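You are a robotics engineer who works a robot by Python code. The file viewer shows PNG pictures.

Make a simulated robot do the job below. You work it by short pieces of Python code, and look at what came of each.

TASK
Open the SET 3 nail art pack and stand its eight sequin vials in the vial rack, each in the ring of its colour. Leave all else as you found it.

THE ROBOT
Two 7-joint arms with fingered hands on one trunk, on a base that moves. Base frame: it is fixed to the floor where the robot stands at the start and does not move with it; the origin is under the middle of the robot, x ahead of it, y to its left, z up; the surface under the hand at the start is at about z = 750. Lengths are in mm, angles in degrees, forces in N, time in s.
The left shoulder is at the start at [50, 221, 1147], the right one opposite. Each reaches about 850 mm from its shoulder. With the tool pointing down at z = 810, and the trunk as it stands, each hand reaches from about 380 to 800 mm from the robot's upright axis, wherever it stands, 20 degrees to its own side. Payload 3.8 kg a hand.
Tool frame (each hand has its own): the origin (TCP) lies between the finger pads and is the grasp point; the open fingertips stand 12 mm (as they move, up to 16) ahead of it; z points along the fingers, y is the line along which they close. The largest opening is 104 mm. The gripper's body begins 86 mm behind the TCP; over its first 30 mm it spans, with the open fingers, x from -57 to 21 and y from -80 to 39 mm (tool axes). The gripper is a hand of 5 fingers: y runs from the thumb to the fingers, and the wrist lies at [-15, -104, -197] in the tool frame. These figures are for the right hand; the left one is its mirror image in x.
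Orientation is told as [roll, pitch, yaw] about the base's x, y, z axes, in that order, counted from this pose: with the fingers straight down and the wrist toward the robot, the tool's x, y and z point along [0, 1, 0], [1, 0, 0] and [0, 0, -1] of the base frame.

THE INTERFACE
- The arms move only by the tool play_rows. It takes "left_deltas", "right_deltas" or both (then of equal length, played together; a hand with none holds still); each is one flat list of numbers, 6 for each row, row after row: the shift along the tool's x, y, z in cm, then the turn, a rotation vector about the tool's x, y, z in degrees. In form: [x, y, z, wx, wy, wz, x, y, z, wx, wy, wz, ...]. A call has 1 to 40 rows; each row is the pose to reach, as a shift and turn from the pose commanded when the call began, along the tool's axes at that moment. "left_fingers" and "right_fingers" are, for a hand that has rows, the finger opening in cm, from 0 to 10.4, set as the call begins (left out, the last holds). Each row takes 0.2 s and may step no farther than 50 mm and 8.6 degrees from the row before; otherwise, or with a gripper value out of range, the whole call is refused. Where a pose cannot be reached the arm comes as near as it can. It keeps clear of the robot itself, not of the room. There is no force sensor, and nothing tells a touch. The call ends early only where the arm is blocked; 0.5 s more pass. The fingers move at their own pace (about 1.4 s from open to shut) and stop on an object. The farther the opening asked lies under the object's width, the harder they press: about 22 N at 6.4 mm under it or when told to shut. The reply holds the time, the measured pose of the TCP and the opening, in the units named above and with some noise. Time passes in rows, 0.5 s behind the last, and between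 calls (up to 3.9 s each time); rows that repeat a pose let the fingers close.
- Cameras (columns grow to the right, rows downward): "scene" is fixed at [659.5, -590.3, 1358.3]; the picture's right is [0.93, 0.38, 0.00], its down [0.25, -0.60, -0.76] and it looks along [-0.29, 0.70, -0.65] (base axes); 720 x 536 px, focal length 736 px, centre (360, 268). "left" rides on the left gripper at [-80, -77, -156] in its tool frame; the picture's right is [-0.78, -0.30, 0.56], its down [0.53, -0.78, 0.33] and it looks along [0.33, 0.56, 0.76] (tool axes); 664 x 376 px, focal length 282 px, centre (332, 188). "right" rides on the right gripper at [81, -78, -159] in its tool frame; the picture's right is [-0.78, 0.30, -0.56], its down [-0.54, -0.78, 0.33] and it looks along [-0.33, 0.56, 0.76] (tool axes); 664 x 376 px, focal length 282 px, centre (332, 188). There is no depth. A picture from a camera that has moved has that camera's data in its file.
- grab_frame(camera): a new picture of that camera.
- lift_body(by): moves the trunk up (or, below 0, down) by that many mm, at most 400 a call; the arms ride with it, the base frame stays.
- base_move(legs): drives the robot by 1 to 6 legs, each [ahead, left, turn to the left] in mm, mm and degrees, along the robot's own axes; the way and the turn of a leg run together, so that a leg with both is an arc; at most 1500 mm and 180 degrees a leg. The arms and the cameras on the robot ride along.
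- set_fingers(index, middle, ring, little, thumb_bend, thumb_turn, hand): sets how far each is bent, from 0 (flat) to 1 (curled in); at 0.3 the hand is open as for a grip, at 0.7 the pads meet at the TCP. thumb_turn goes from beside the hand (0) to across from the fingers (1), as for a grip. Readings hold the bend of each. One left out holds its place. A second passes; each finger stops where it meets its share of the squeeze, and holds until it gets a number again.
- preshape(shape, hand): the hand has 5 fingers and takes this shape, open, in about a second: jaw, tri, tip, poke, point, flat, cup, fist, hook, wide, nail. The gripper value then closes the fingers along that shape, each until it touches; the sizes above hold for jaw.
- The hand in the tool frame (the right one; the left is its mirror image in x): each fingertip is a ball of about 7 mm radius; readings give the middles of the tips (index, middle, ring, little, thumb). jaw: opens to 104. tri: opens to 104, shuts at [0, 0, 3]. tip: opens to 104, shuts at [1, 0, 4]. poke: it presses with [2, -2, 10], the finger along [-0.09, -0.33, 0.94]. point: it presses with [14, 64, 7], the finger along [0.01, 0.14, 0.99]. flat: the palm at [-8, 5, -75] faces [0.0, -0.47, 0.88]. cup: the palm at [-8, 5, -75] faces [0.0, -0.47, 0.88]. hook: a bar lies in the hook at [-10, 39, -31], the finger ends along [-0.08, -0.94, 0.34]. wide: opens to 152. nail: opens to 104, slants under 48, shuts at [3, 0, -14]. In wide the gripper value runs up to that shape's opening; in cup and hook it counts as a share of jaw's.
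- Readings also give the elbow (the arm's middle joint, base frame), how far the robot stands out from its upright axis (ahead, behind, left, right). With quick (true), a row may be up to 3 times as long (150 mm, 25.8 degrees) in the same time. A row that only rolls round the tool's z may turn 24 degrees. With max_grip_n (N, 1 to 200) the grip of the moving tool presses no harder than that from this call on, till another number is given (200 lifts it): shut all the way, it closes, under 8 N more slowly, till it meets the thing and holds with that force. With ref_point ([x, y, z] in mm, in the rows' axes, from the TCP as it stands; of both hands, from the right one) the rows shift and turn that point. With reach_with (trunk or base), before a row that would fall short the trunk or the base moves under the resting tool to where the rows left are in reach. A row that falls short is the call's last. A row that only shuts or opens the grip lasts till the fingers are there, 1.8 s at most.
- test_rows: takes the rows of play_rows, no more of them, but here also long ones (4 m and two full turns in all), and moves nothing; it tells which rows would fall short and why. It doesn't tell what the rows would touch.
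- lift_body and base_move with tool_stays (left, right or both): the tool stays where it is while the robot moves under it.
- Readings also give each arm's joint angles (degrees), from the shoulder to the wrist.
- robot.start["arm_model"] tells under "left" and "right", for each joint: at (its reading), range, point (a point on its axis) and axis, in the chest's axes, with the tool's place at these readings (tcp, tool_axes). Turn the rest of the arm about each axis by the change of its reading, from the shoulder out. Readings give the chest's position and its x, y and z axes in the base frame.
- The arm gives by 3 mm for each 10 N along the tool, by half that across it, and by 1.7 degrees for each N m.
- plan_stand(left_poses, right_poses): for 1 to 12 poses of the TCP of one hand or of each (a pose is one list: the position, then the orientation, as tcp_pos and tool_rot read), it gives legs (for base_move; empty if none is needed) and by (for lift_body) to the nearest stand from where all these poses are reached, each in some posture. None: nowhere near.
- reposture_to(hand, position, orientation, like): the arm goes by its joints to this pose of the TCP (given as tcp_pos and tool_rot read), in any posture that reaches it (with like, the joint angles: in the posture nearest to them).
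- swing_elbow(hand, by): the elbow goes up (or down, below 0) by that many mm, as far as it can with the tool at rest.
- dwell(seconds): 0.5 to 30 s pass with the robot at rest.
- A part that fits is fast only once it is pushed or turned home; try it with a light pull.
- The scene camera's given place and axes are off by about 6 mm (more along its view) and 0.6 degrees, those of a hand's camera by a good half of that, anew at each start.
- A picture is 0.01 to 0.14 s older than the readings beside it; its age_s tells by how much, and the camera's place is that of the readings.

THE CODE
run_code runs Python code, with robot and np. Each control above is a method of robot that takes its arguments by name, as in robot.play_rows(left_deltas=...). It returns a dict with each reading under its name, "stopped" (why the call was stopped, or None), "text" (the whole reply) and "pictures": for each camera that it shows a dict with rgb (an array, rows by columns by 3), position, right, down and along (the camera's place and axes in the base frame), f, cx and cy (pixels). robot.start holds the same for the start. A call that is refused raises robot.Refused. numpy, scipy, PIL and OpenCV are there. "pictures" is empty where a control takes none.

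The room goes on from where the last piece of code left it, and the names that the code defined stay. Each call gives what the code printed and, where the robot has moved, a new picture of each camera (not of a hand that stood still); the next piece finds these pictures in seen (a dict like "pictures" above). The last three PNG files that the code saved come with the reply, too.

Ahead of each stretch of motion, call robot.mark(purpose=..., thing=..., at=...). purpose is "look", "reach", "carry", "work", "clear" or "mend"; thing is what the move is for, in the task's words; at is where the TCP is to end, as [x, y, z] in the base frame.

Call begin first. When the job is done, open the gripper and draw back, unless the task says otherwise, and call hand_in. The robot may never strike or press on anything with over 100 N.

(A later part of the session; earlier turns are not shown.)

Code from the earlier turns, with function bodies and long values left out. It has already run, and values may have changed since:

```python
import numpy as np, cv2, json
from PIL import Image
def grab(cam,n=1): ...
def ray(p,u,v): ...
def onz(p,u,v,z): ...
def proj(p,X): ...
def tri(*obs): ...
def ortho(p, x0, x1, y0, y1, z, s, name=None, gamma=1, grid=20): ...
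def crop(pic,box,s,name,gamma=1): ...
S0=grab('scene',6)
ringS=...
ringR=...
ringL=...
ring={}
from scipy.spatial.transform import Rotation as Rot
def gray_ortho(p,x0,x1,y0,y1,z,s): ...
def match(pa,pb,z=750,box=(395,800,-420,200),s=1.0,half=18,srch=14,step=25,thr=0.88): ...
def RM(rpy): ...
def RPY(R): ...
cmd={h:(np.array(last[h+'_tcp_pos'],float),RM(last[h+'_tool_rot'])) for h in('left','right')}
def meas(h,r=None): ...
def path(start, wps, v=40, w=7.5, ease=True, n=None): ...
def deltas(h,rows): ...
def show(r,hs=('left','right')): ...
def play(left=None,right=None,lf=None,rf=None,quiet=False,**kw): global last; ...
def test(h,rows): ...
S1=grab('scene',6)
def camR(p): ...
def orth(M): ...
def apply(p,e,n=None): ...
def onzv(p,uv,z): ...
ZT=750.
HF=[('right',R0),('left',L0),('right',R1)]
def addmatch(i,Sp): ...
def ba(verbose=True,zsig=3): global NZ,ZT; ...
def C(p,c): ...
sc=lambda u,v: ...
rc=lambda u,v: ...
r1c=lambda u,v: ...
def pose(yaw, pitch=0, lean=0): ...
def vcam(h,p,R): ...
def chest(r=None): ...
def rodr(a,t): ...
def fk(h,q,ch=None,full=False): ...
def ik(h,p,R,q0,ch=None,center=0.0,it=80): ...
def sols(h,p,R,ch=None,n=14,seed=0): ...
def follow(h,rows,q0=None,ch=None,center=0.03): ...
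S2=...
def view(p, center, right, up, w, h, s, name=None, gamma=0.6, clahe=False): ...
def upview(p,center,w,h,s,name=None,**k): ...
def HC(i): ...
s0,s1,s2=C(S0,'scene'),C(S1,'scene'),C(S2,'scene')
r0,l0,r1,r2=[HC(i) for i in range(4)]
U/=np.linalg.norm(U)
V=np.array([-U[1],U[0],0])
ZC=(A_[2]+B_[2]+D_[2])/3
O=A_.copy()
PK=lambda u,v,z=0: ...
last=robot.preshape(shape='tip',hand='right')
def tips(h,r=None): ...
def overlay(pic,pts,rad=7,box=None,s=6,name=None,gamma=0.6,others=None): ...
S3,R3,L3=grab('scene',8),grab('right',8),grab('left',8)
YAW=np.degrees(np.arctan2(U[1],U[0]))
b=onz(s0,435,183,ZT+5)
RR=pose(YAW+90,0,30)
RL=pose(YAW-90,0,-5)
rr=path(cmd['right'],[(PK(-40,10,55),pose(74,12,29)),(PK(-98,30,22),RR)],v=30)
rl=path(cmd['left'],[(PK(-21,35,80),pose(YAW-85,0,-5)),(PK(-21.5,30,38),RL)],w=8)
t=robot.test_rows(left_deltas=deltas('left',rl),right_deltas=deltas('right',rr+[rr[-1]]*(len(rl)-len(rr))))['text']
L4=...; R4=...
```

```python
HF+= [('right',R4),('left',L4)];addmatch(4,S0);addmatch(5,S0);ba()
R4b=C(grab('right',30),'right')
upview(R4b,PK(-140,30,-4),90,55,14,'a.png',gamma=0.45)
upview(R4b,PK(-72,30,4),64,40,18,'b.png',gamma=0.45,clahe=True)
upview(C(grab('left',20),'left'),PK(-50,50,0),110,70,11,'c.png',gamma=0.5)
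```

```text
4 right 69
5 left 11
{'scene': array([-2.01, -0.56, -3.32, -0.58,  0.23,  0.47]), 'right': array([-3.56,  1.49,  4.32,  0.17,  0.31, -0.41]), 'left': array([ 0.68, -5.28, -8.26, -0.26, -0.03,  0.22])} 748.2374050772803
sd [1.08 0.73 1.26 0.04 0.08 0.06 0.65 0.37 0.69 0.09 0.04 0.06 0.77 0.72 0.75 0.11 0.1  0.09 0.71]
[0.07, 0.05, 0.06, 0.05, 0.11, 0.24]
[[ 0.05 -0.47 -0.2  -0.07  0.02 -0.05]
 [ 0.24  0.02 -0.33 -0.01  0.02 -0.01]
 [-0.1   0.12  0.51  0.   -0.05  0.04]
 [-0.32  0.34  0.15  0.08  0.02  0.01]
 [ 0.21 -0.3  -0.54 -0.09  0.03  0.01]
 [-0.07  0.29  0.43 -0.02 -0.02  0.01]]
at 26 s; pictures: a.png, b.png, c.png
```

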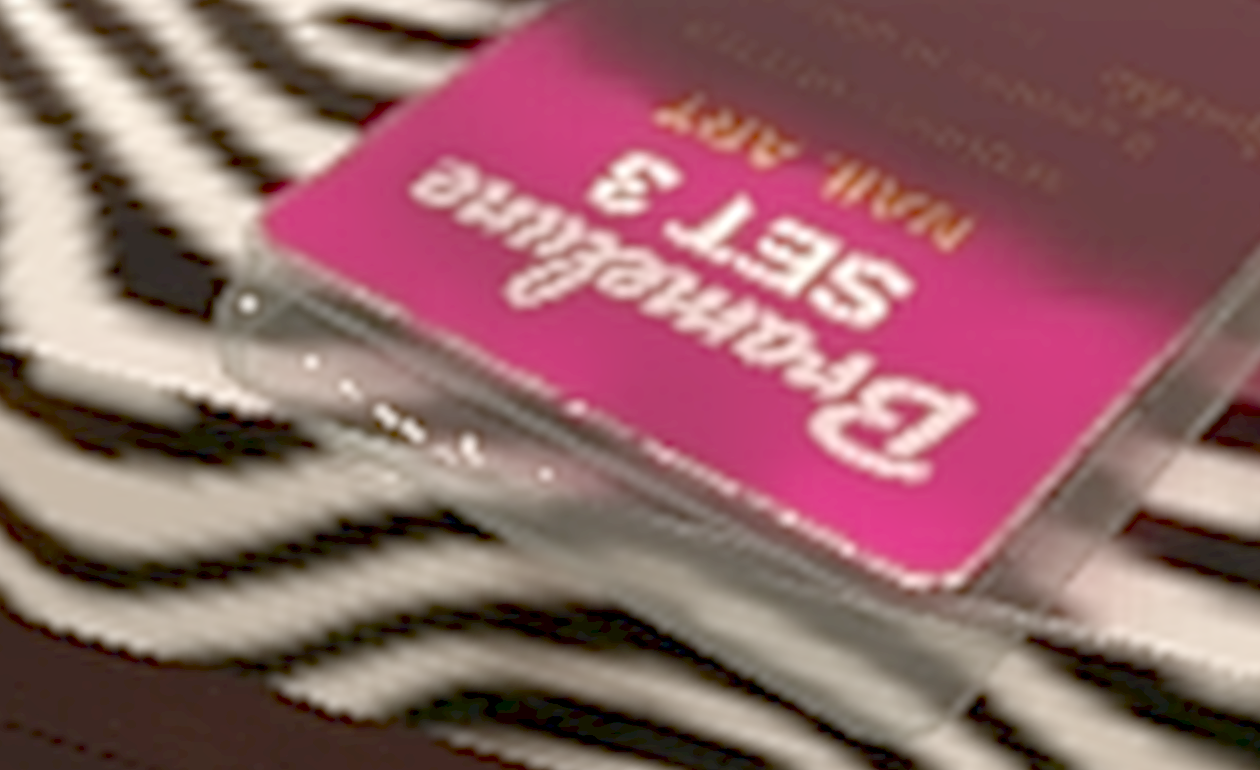

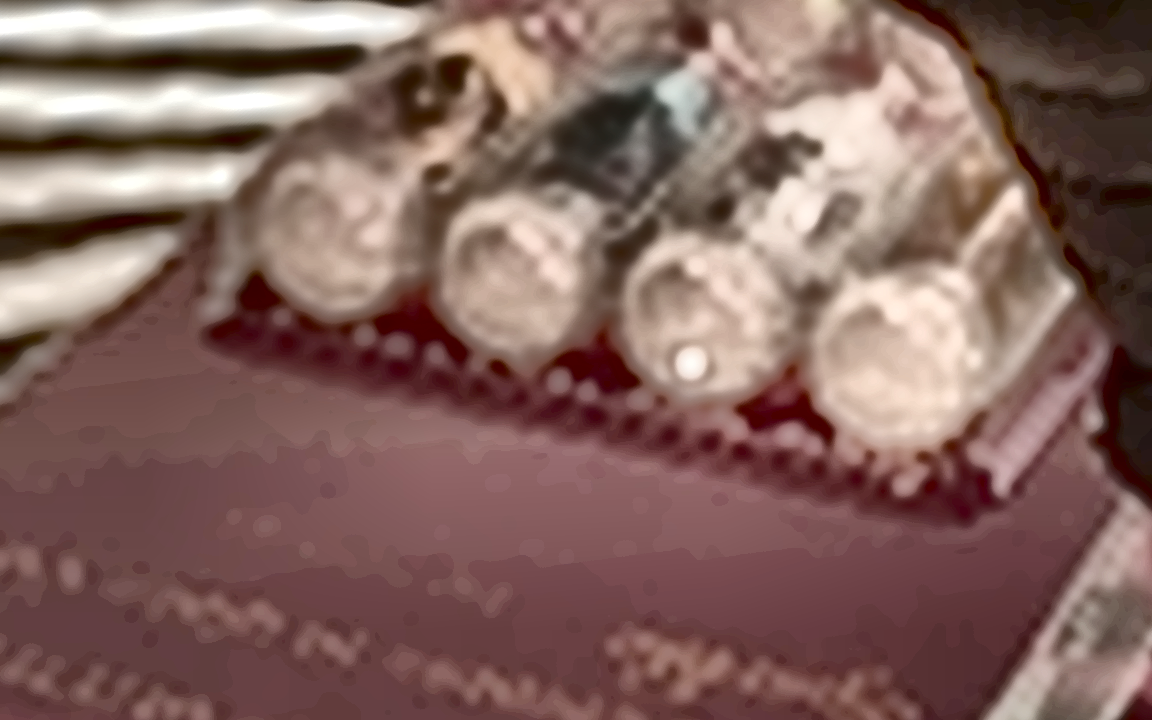

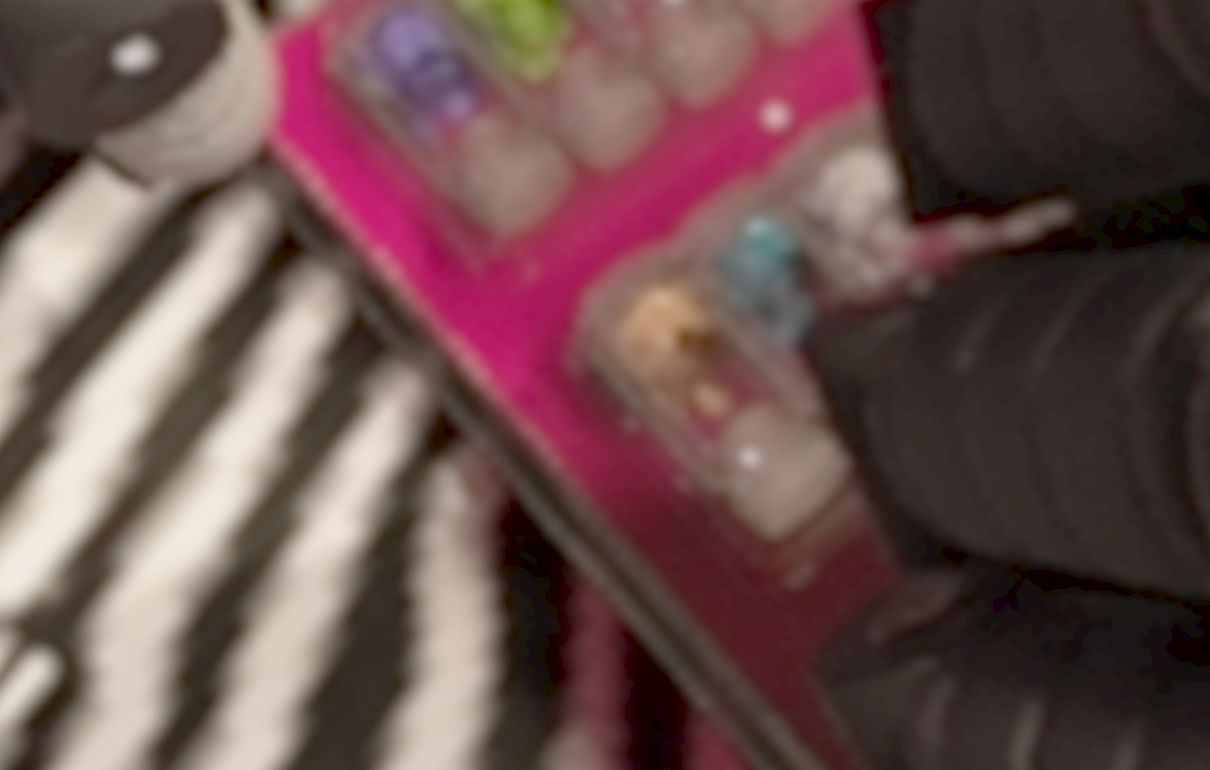

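```python
def refresh():
    global s0,s1,s2,r0,l0,r1,r2,O,U,V,ZC,YAW
    s0,s1,s2=C(S0,'scene'),C(S1,'scene'),C(S2,'scene');r0,l0,r1,r2=[HC(i) for i in range(4)]
    A_,e=tri(sc(675,940),rc(1165,330),r1c(1035,612));B_,_=tri(sc(992,607),rc(905,70),r1c(578,115));D_,_=tri((s1,275+98/8,325+300/8),rc(145,955))
    U=A_-D_;U[2]=0;U/=np.linalg.norm(U);V=np.array([-U[1],U[0],0]);ZC=(A_[2]+B_[2]+D_[2])/3;O=A_.copy();O[2]=ZC;YAW=np.degrees(np.arctan2(U[1],U[0]))
    for k in ringS:
        a=(s0,470+ringS[k][0]/8,310+ringS[k][1]/8);b=(r0,40+ringR[k][0]/8,ringR[k][1]/8);c=(l0,420+ringL[k][0]/5,130+ringL[k][1]/5)
        ring[k]=tri(a,b,c)[0]
    print('O',O,'ZT',ZT,YAW)
refresh()
def err(h): return meas(h)[0]-cmd[h][0]
def toPK(X): d=np.array(X)-O;return np.stack([d@U,d@V,d[...,2]],-1)
pr=PK(-101,30);pr[2]=ZT+11.3;pr=pr-err('right')
pl=PK(-22,30.3,10.8)-err('left')
rr=path(cmd['right'],[(pr,RR)],v=10);rl=path(cmd['left'],[(pl,RL)],v=10)
robot.mark(purpose='reach',thing='SET 3 nail art pack',at=[float(x) for x in pl])
r=play(left=rl,right=rr)
print(toPK(tips('left')[[0,4]]),toPK(tips('right')[[0,4]]))
if not r['stopped']:
    r=play(left=[cmd['left']],right=[cmd['right']],lf=35,rf=50,max_grip_n=20)
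    print(toPK(tips('left')[[0,4]]),toPK(tips('right')[[0,4]]))
S5,R5,L5=grab('scene',8),grab('right',8),grab('left',8);st5=last
upview(C(S5,'scene'),PK(-70,30,0),170,120,7,'a.png',gamma=0.5)
upview(C(R5,'right'),PK(-90,30,0),150,100,8,'b.png',gamma=0.5)
upview(C(L5,'left'),PK(-50,30,0),150,100,8,'c.png',gamma=0.5)
```

```text
O [ 525.11 -171.2   758.97] ZT 748.2374050772803 -17.665366386939695
t 27.1 stopped None
left [ 513.3 -135.9  770.3] [   5.1    0.  -107.6] gap 65.0 err [-0.62 -1.31  0.64] J [66.5, -1.0, -66.9, 51.6, 83.7, -66.3, -70.0]
right [ 437.4 -110.3  760.1] [-30.2  -0.2  72.4] gap 79.1 err [-1.81  0.73  2.47] J [-64.0, 142.9, 27.5, 123.7, -11.7, -33.4, 74.8]
[[-21.52  -9.05   7.95]
 [-21.51  70.15   9.17]] [[-100.21   79.22   -1.76]
 [ -99.21  -17.38   -1.24]]
t 28.4 stopped None
left [ 513.8 -135.7  772.2] [   5.2   -0.2 -107.7] gap 44.6 err [-0.12 -1.11  2.54] J [66.6, -0.9, -66.8, 51.9, 83.7, -66.4, -69.9]
right [ 436.8 -111.2  761.3] [-30.3  -0.3  72.4] gap 55.0 err [-2.41 -0.17  3.67] J [-63.9, 142.8, 27.5, 123.8, -11.8, -33.5, 74.8]
[[-21.07   1.08   8.96]
 [-21.36  59.88   9.13]] [[-100.09   64.49   -0.43]
 [ -98.51   -6.42    0.19]]
at 28 s; pictures: scene, right, left, a.png, b.png, c.png
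```

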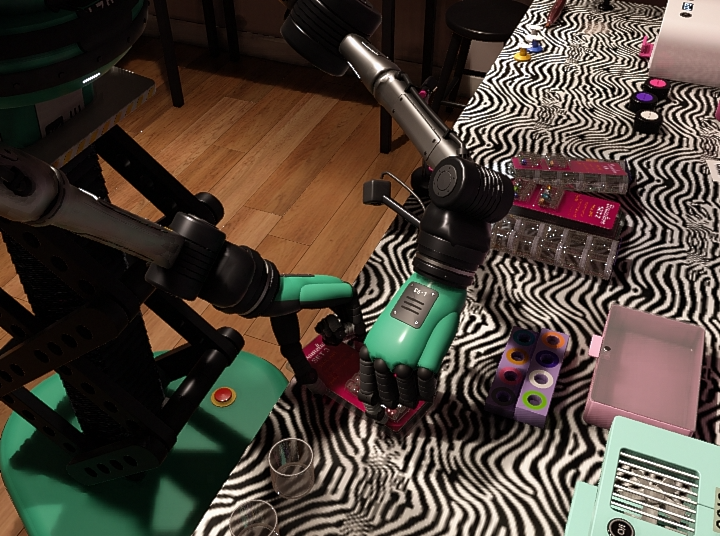

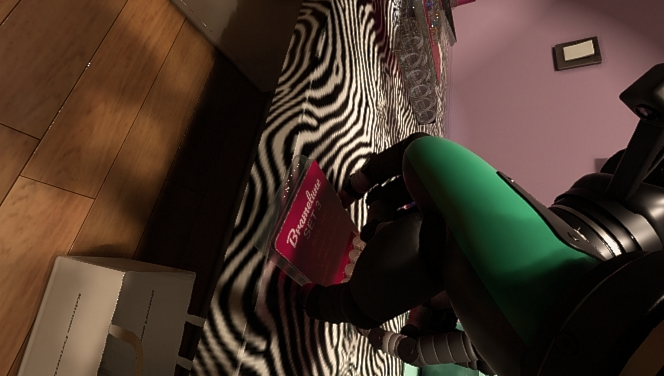

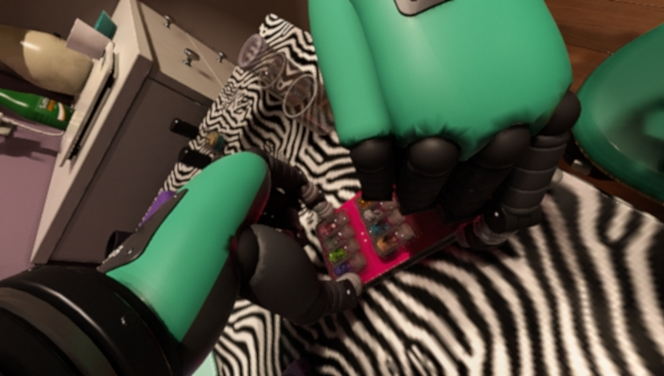

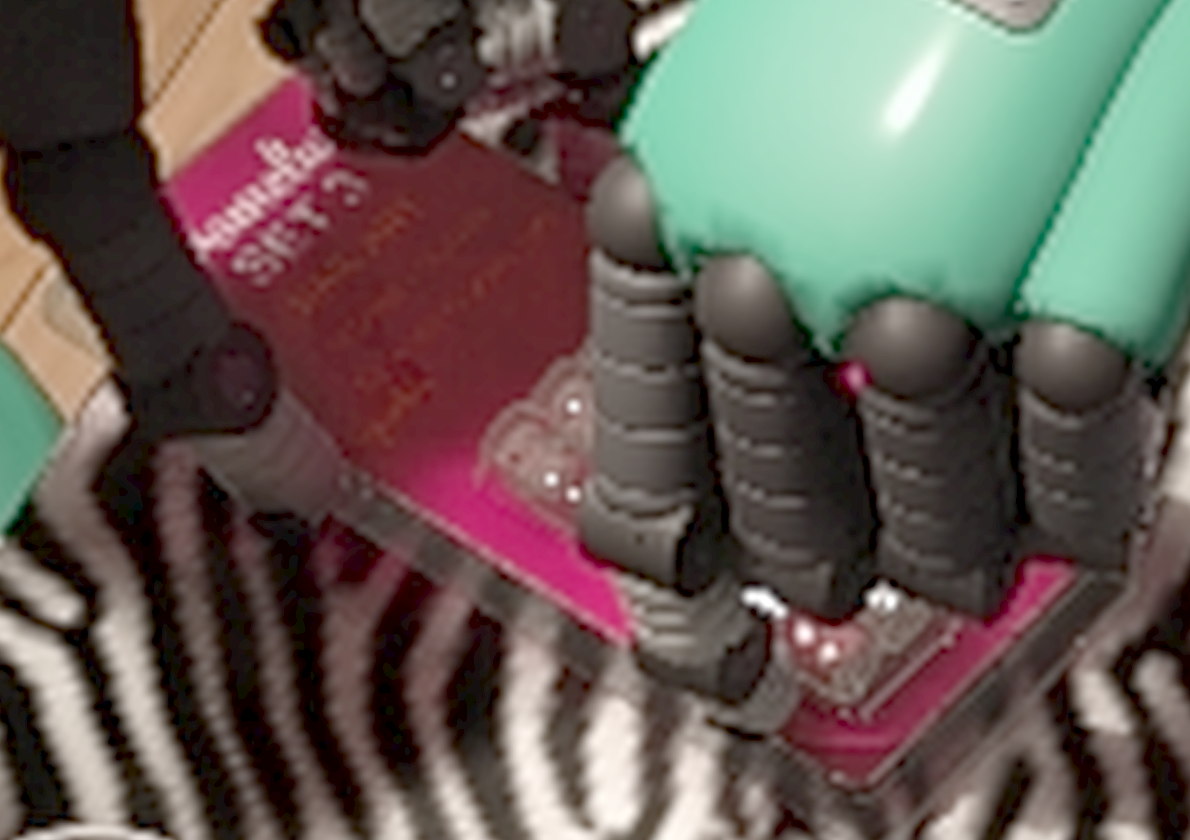

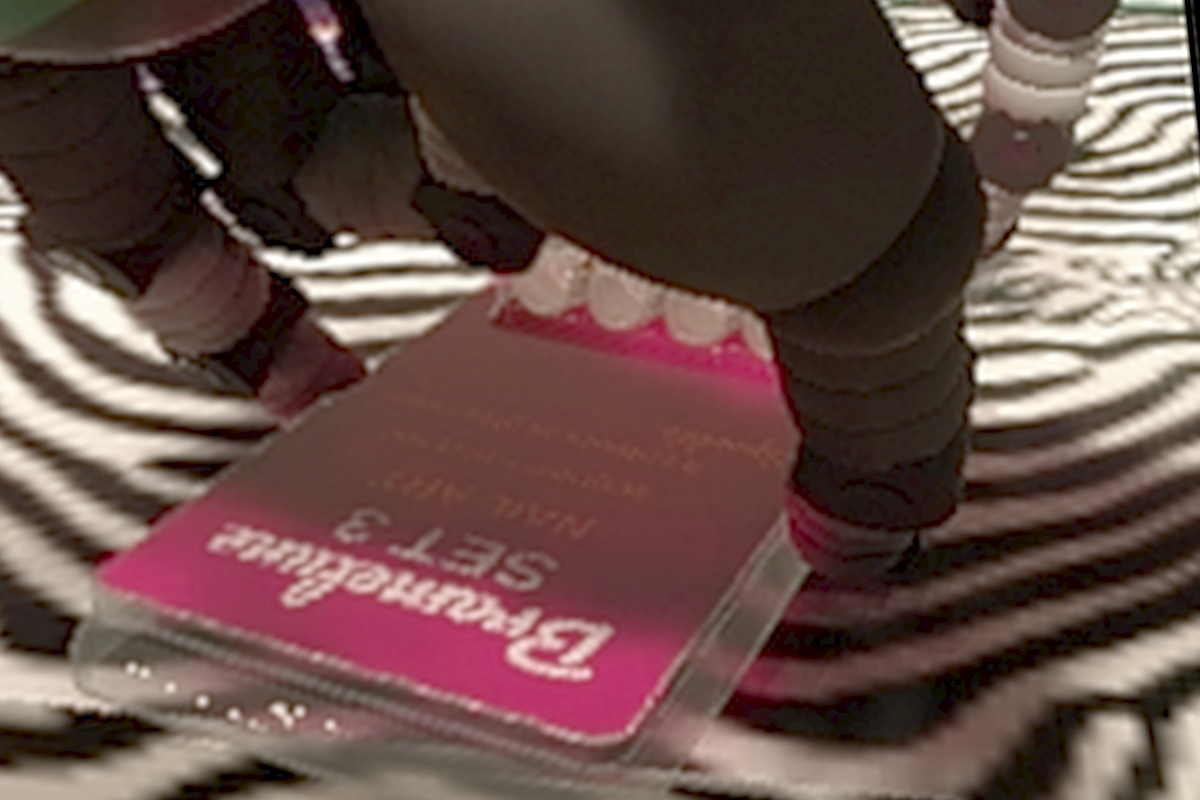

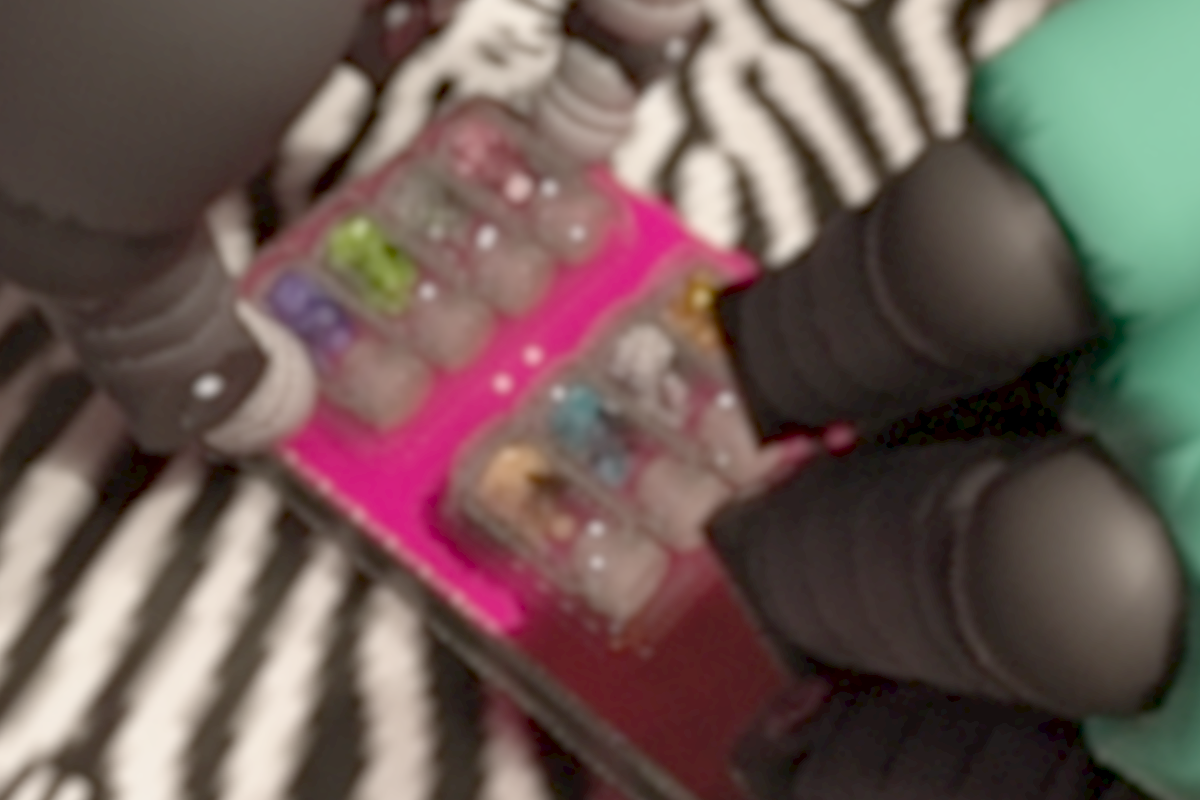

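```python
robot.mark(purpose='work',thing='SET 3 nail art pack',at=[float(x) for x in cmd['left'][0]+[0,0,8]])
r=play(left=path(cmd['left'],[(cmd['left'][0]+[0,0,8],RL)],n=4,ease=False));show(r,['right'])
print(toPK(tips('left')[[0,4]]),toPK(tips('right')[[0,4]]))
S6,R6,L6=grab('scene',8),grab('right',8),grab('left',8);st6=last
def three(S,R,L,g=0.5):
    upview(C(S,'scene'),PK(-70,30,0),170,120,7,'a.png',gamma=g)
    upview(C(R,'right'),PK(-90,30,0),150,100,8,'b.png',gamma=g)
    upview(C(L,'left'),PK(-50,30,0),150,100,8,'c.png',gamma=g)
three(S6,R6,L6)
```

```text
t 29.7 stopped None
left [ 513.9 -136.   776.7] [   5.    -0.2 -107.6] gap 40.8 err [-0.02 -1.41 -0.96] J [66.8, -0.4, -66.5, 53.0, 83.6, -66.9, -69.1]
t 29.7 stopped None
right [ 438.5 -110.5  761.8] [-30.3  -0.5  72.6] gap 55.4 err [-0.71  0.53  4.17] J [-63.9, 142.6, 27.6, 124.0, -12.0, -33.5, 74.8]
[[-20.84   0.82  13.46]
 [-21.22  59.12  14.53]] [[-98.64  65.4   -0.88]
 [-98.13  -6.62   0.56]]
at 30 s; pictures: scene, left, a.png, b.png, c.png
```

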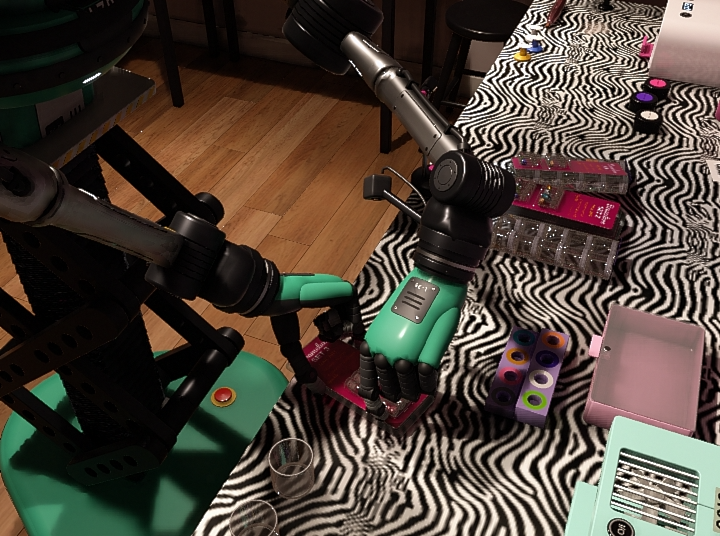

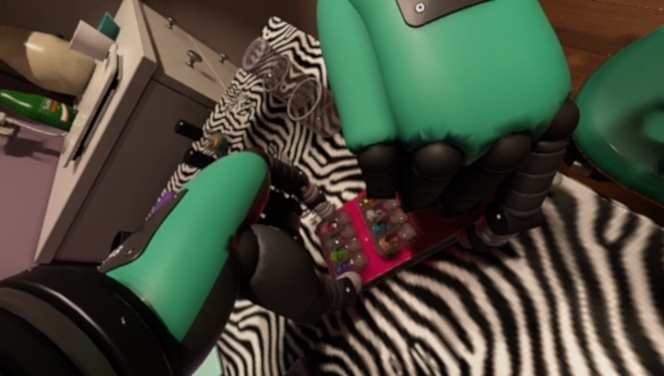

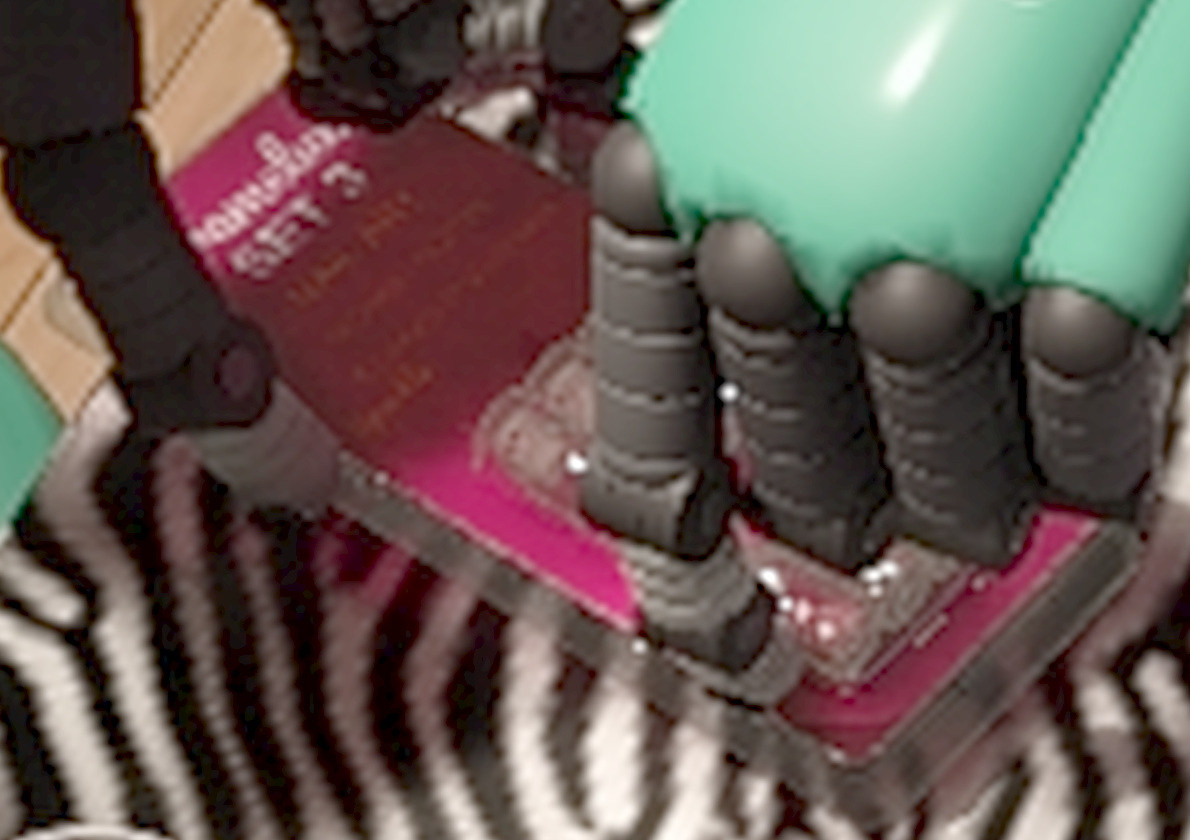

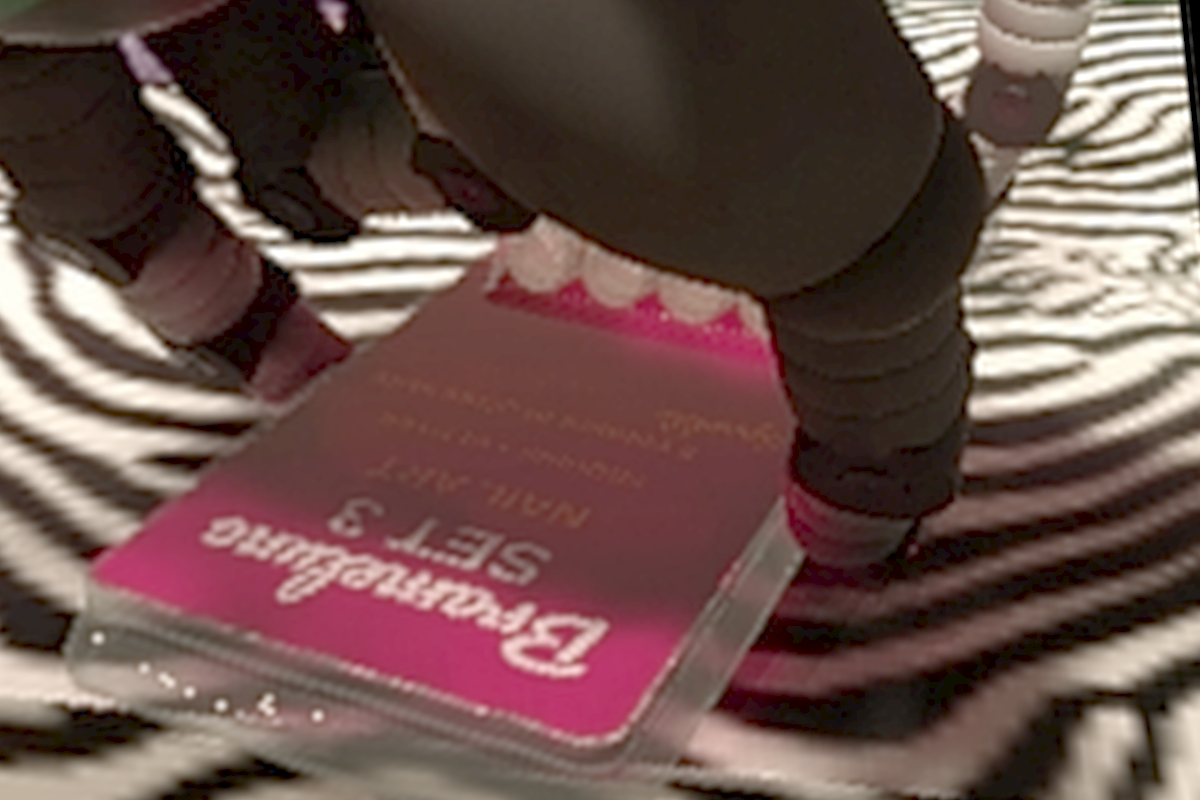

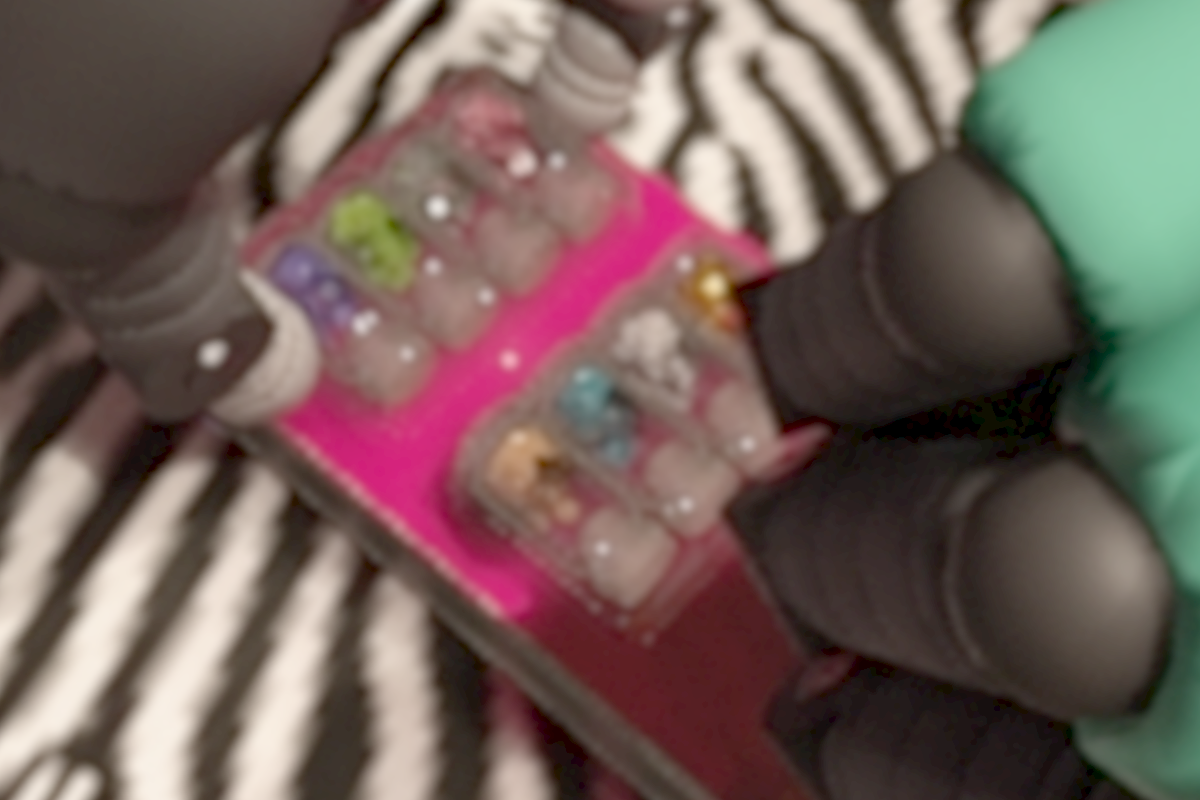

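```python
def col(c,X):
    uv=proj(c,X).astype(np.float32);return cv2.getRectSubPix(c['rgb'],(1,1),(float(uv[0]-.5),float(uv[1]-.5)))[0,0]
for c,n in((r0,'r0'),(r1,'r1'),(r2,'r2'),(s0,'s0')):
    print(n,'tri',col(c,PK(-3,2.5)),'card',col(c,PK(-18,3)),col(c,PK(-60,3)),'in dome',col(c,PK(-72,8.5)),col(c,PK(-33,8.5)))
S6b=C(grab('scene',40),'scene')
upview(S6b,PK(-5,20,0),70,55,18,'a.png',gamma=0.5)
R6b=C(grab('right',40),'right')
upview(R6b,PK(-145,30,-4),90,55,14,'b.png',gamma=0.5,clahe=True)
crop(R6b,(370,0,470,135),9,'c.png',0.6)
```

```text
r0 tri [111  15  31] card [216  15  78] [239  14  89] in dome [210  24  77] [188  22  66]
r1 tri [91  6 20] card [211   5  72] [240  13  89] in dome [200  28  73] [124  22  39]
r2 tri [105  15  30] card [206  12  72] [233   8  86] in dome [236   6  86] [220   6  77]
s0 tri [92 14 28] card [187  14  73] [212  13  86] in dome [211  20  89] [196  22  81]
at 30 s; pictures: a.png, b.png, c.png
```

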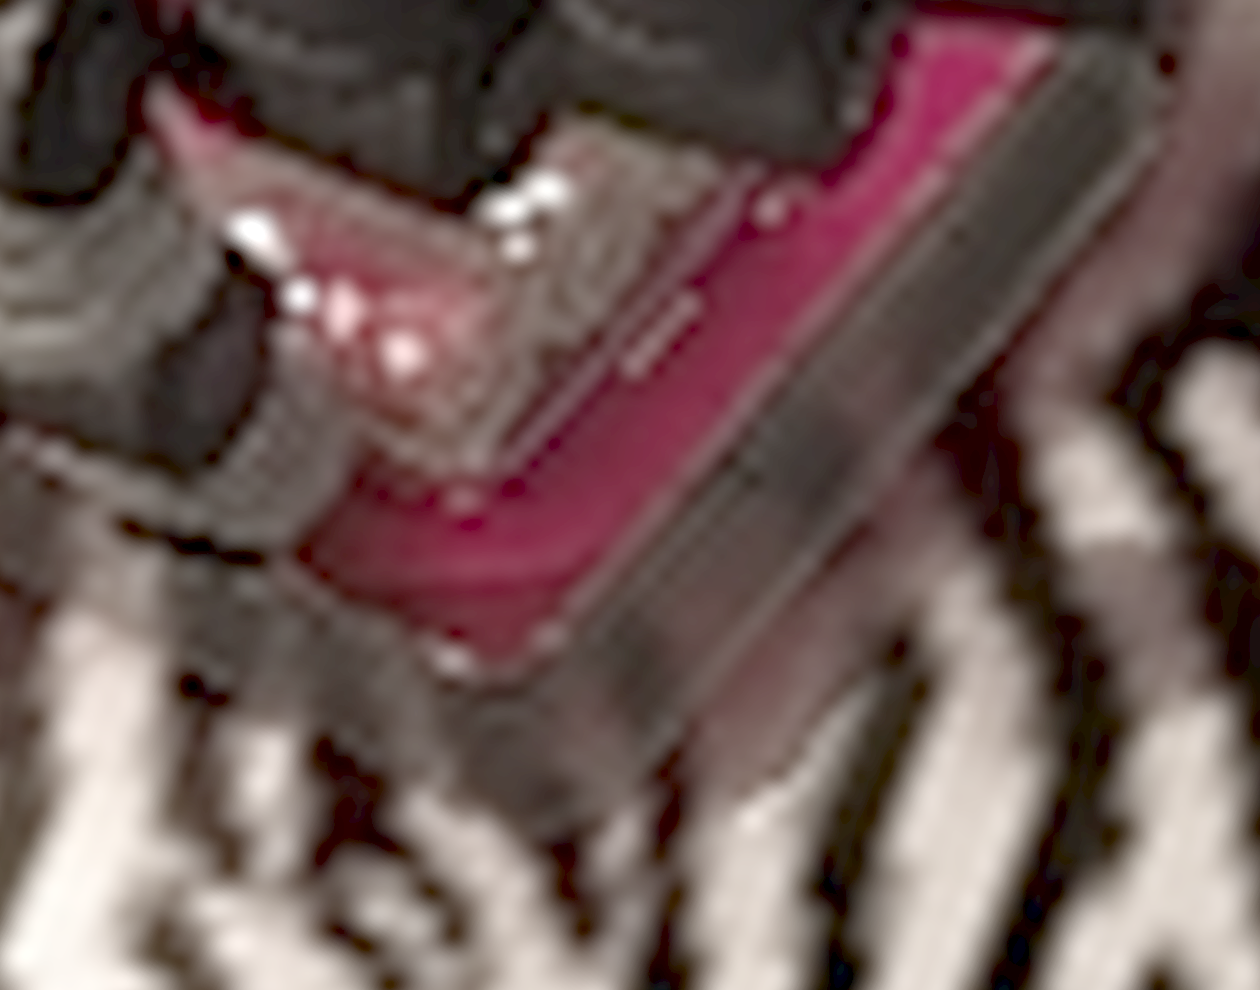

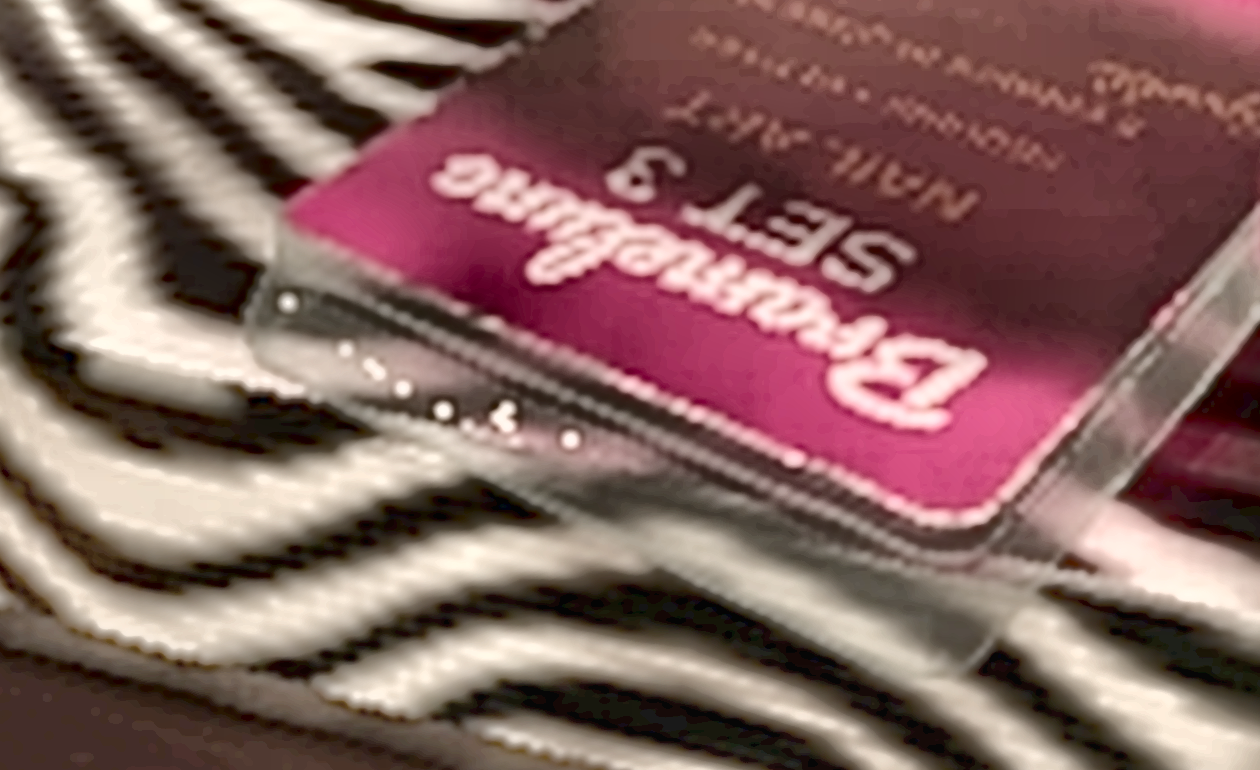

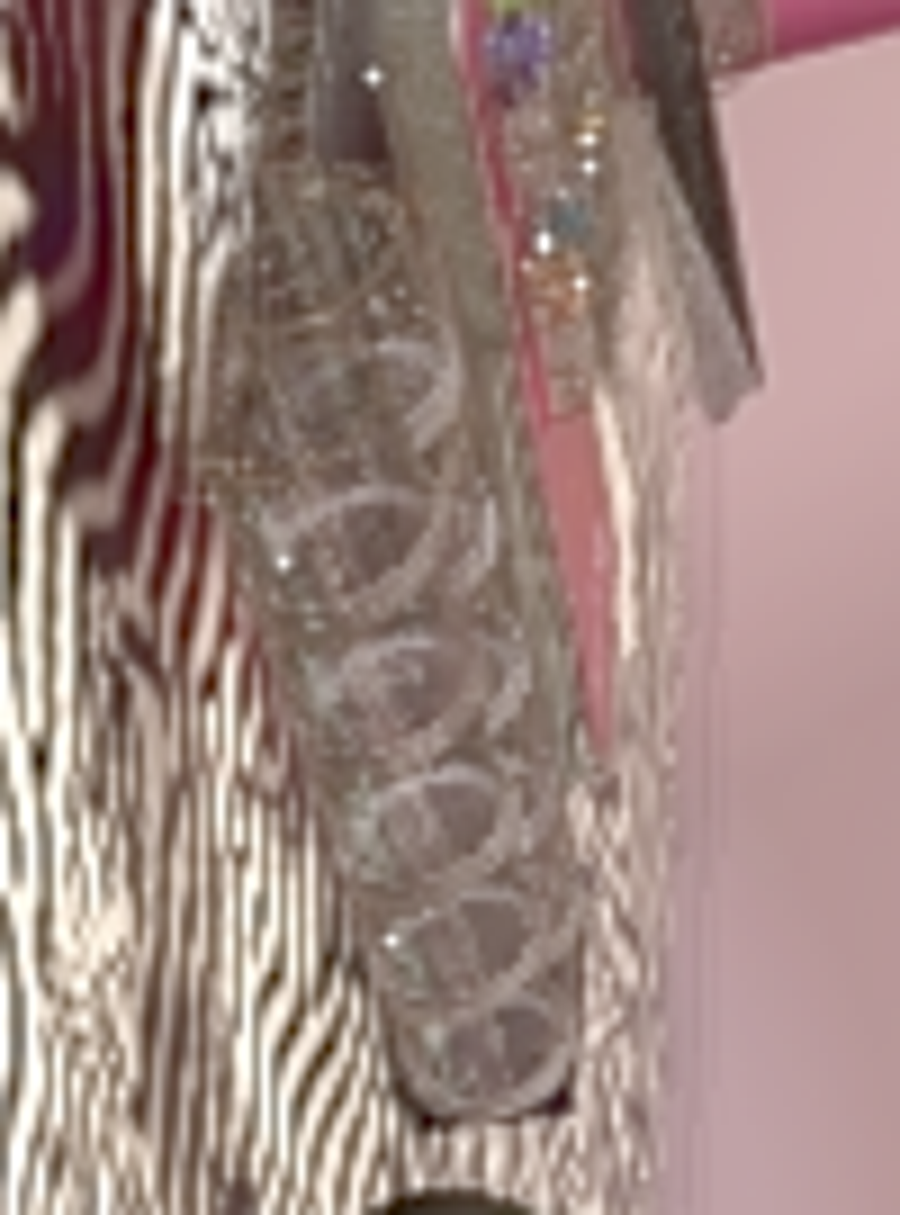

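```python
def outline(u0,u1,v0,v1,z,r=4):
    pts=[]
    for (cu,cv,a) in((u1-r,v1-r,0),(u0+r,v1-r,90),(u0+r,v0+r,180),(u1-r,v0+r,270)):
        for t in np.radians(a+np.linspace(0,90,6)): pts.append([cu+r*np.cos(t),cv+r*np.sin(t),z])
    return np.array(pts)
def W(uvz,T=None):
    uvz=np.array(uvz,float)
    if T is not None:
        c=np.array([-74,30,0.]);uvz=(uvz-c)@Rot.from_rotvec(np.radians(T[3:])).as_matrix().T+c+T[:3]
    return O+uvz[...,:1]*U+uvz[...,1:2]*V+uvz[...,2:]*np.array([0,0,1.])
def vview(p,center,w,h,s,gamma=0.5,lines=(),pts=(),clahe=False):
    d=np.array(center)-p['position'];d/=np.linalg.norm(d);rt=np.cross(d,[0,0,1]);rt/=np.linalg.norm(rt);up=np.cross(rt,d)
    im=view(p,center,rt,up,w,h,s,gamma=gamma,clahe=clahe).copy()
    def pr(X):
        X=np.array(X)-p['position'];X=X*((np.array(center)-p['position'])@d/(X@d))[...,None]+p['position']-center
        return np.stack([(X@rt+w/2)*s,(h/2-X@up)*s],-1)
    for L in lines: cv2.polylines(im,[(pr(L)*16).astype(np.int32)],True,(0,255,255),1,cv2.LINE_AA,4)
    for X in pts:
        q=pr(X);cv2.drawMarker(im,(int(round(q[0])),int(round(q[1]))),(255,255,0),0,12,1)
    return im
def save(im,n): Image.fromarray(im).save(n)
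ol=[W(outline(-148,0,0,60,0)),W(outline(-152.5,4.5,-1.6,61.6,-10.5))]
save(np.vstack([vview(C(S,'scene'),PK(-70,30,0),180,130,5,lines=ol) for S in (S5,S6)]),'a.png')
save(np.vstack([vview(C(S,'right'),PK(-115,30,0),110,70,9,lines=ol) for S in (R5,R6)]),'b.png')
save(np.vstack([vview(C(S,'left'),PK(-50,30,0),150,100,6,lines=ol) for S in (L5,L6)]),'c.png')
```

```text
at 30 s; pictures: a.png, b.png, c.png
```

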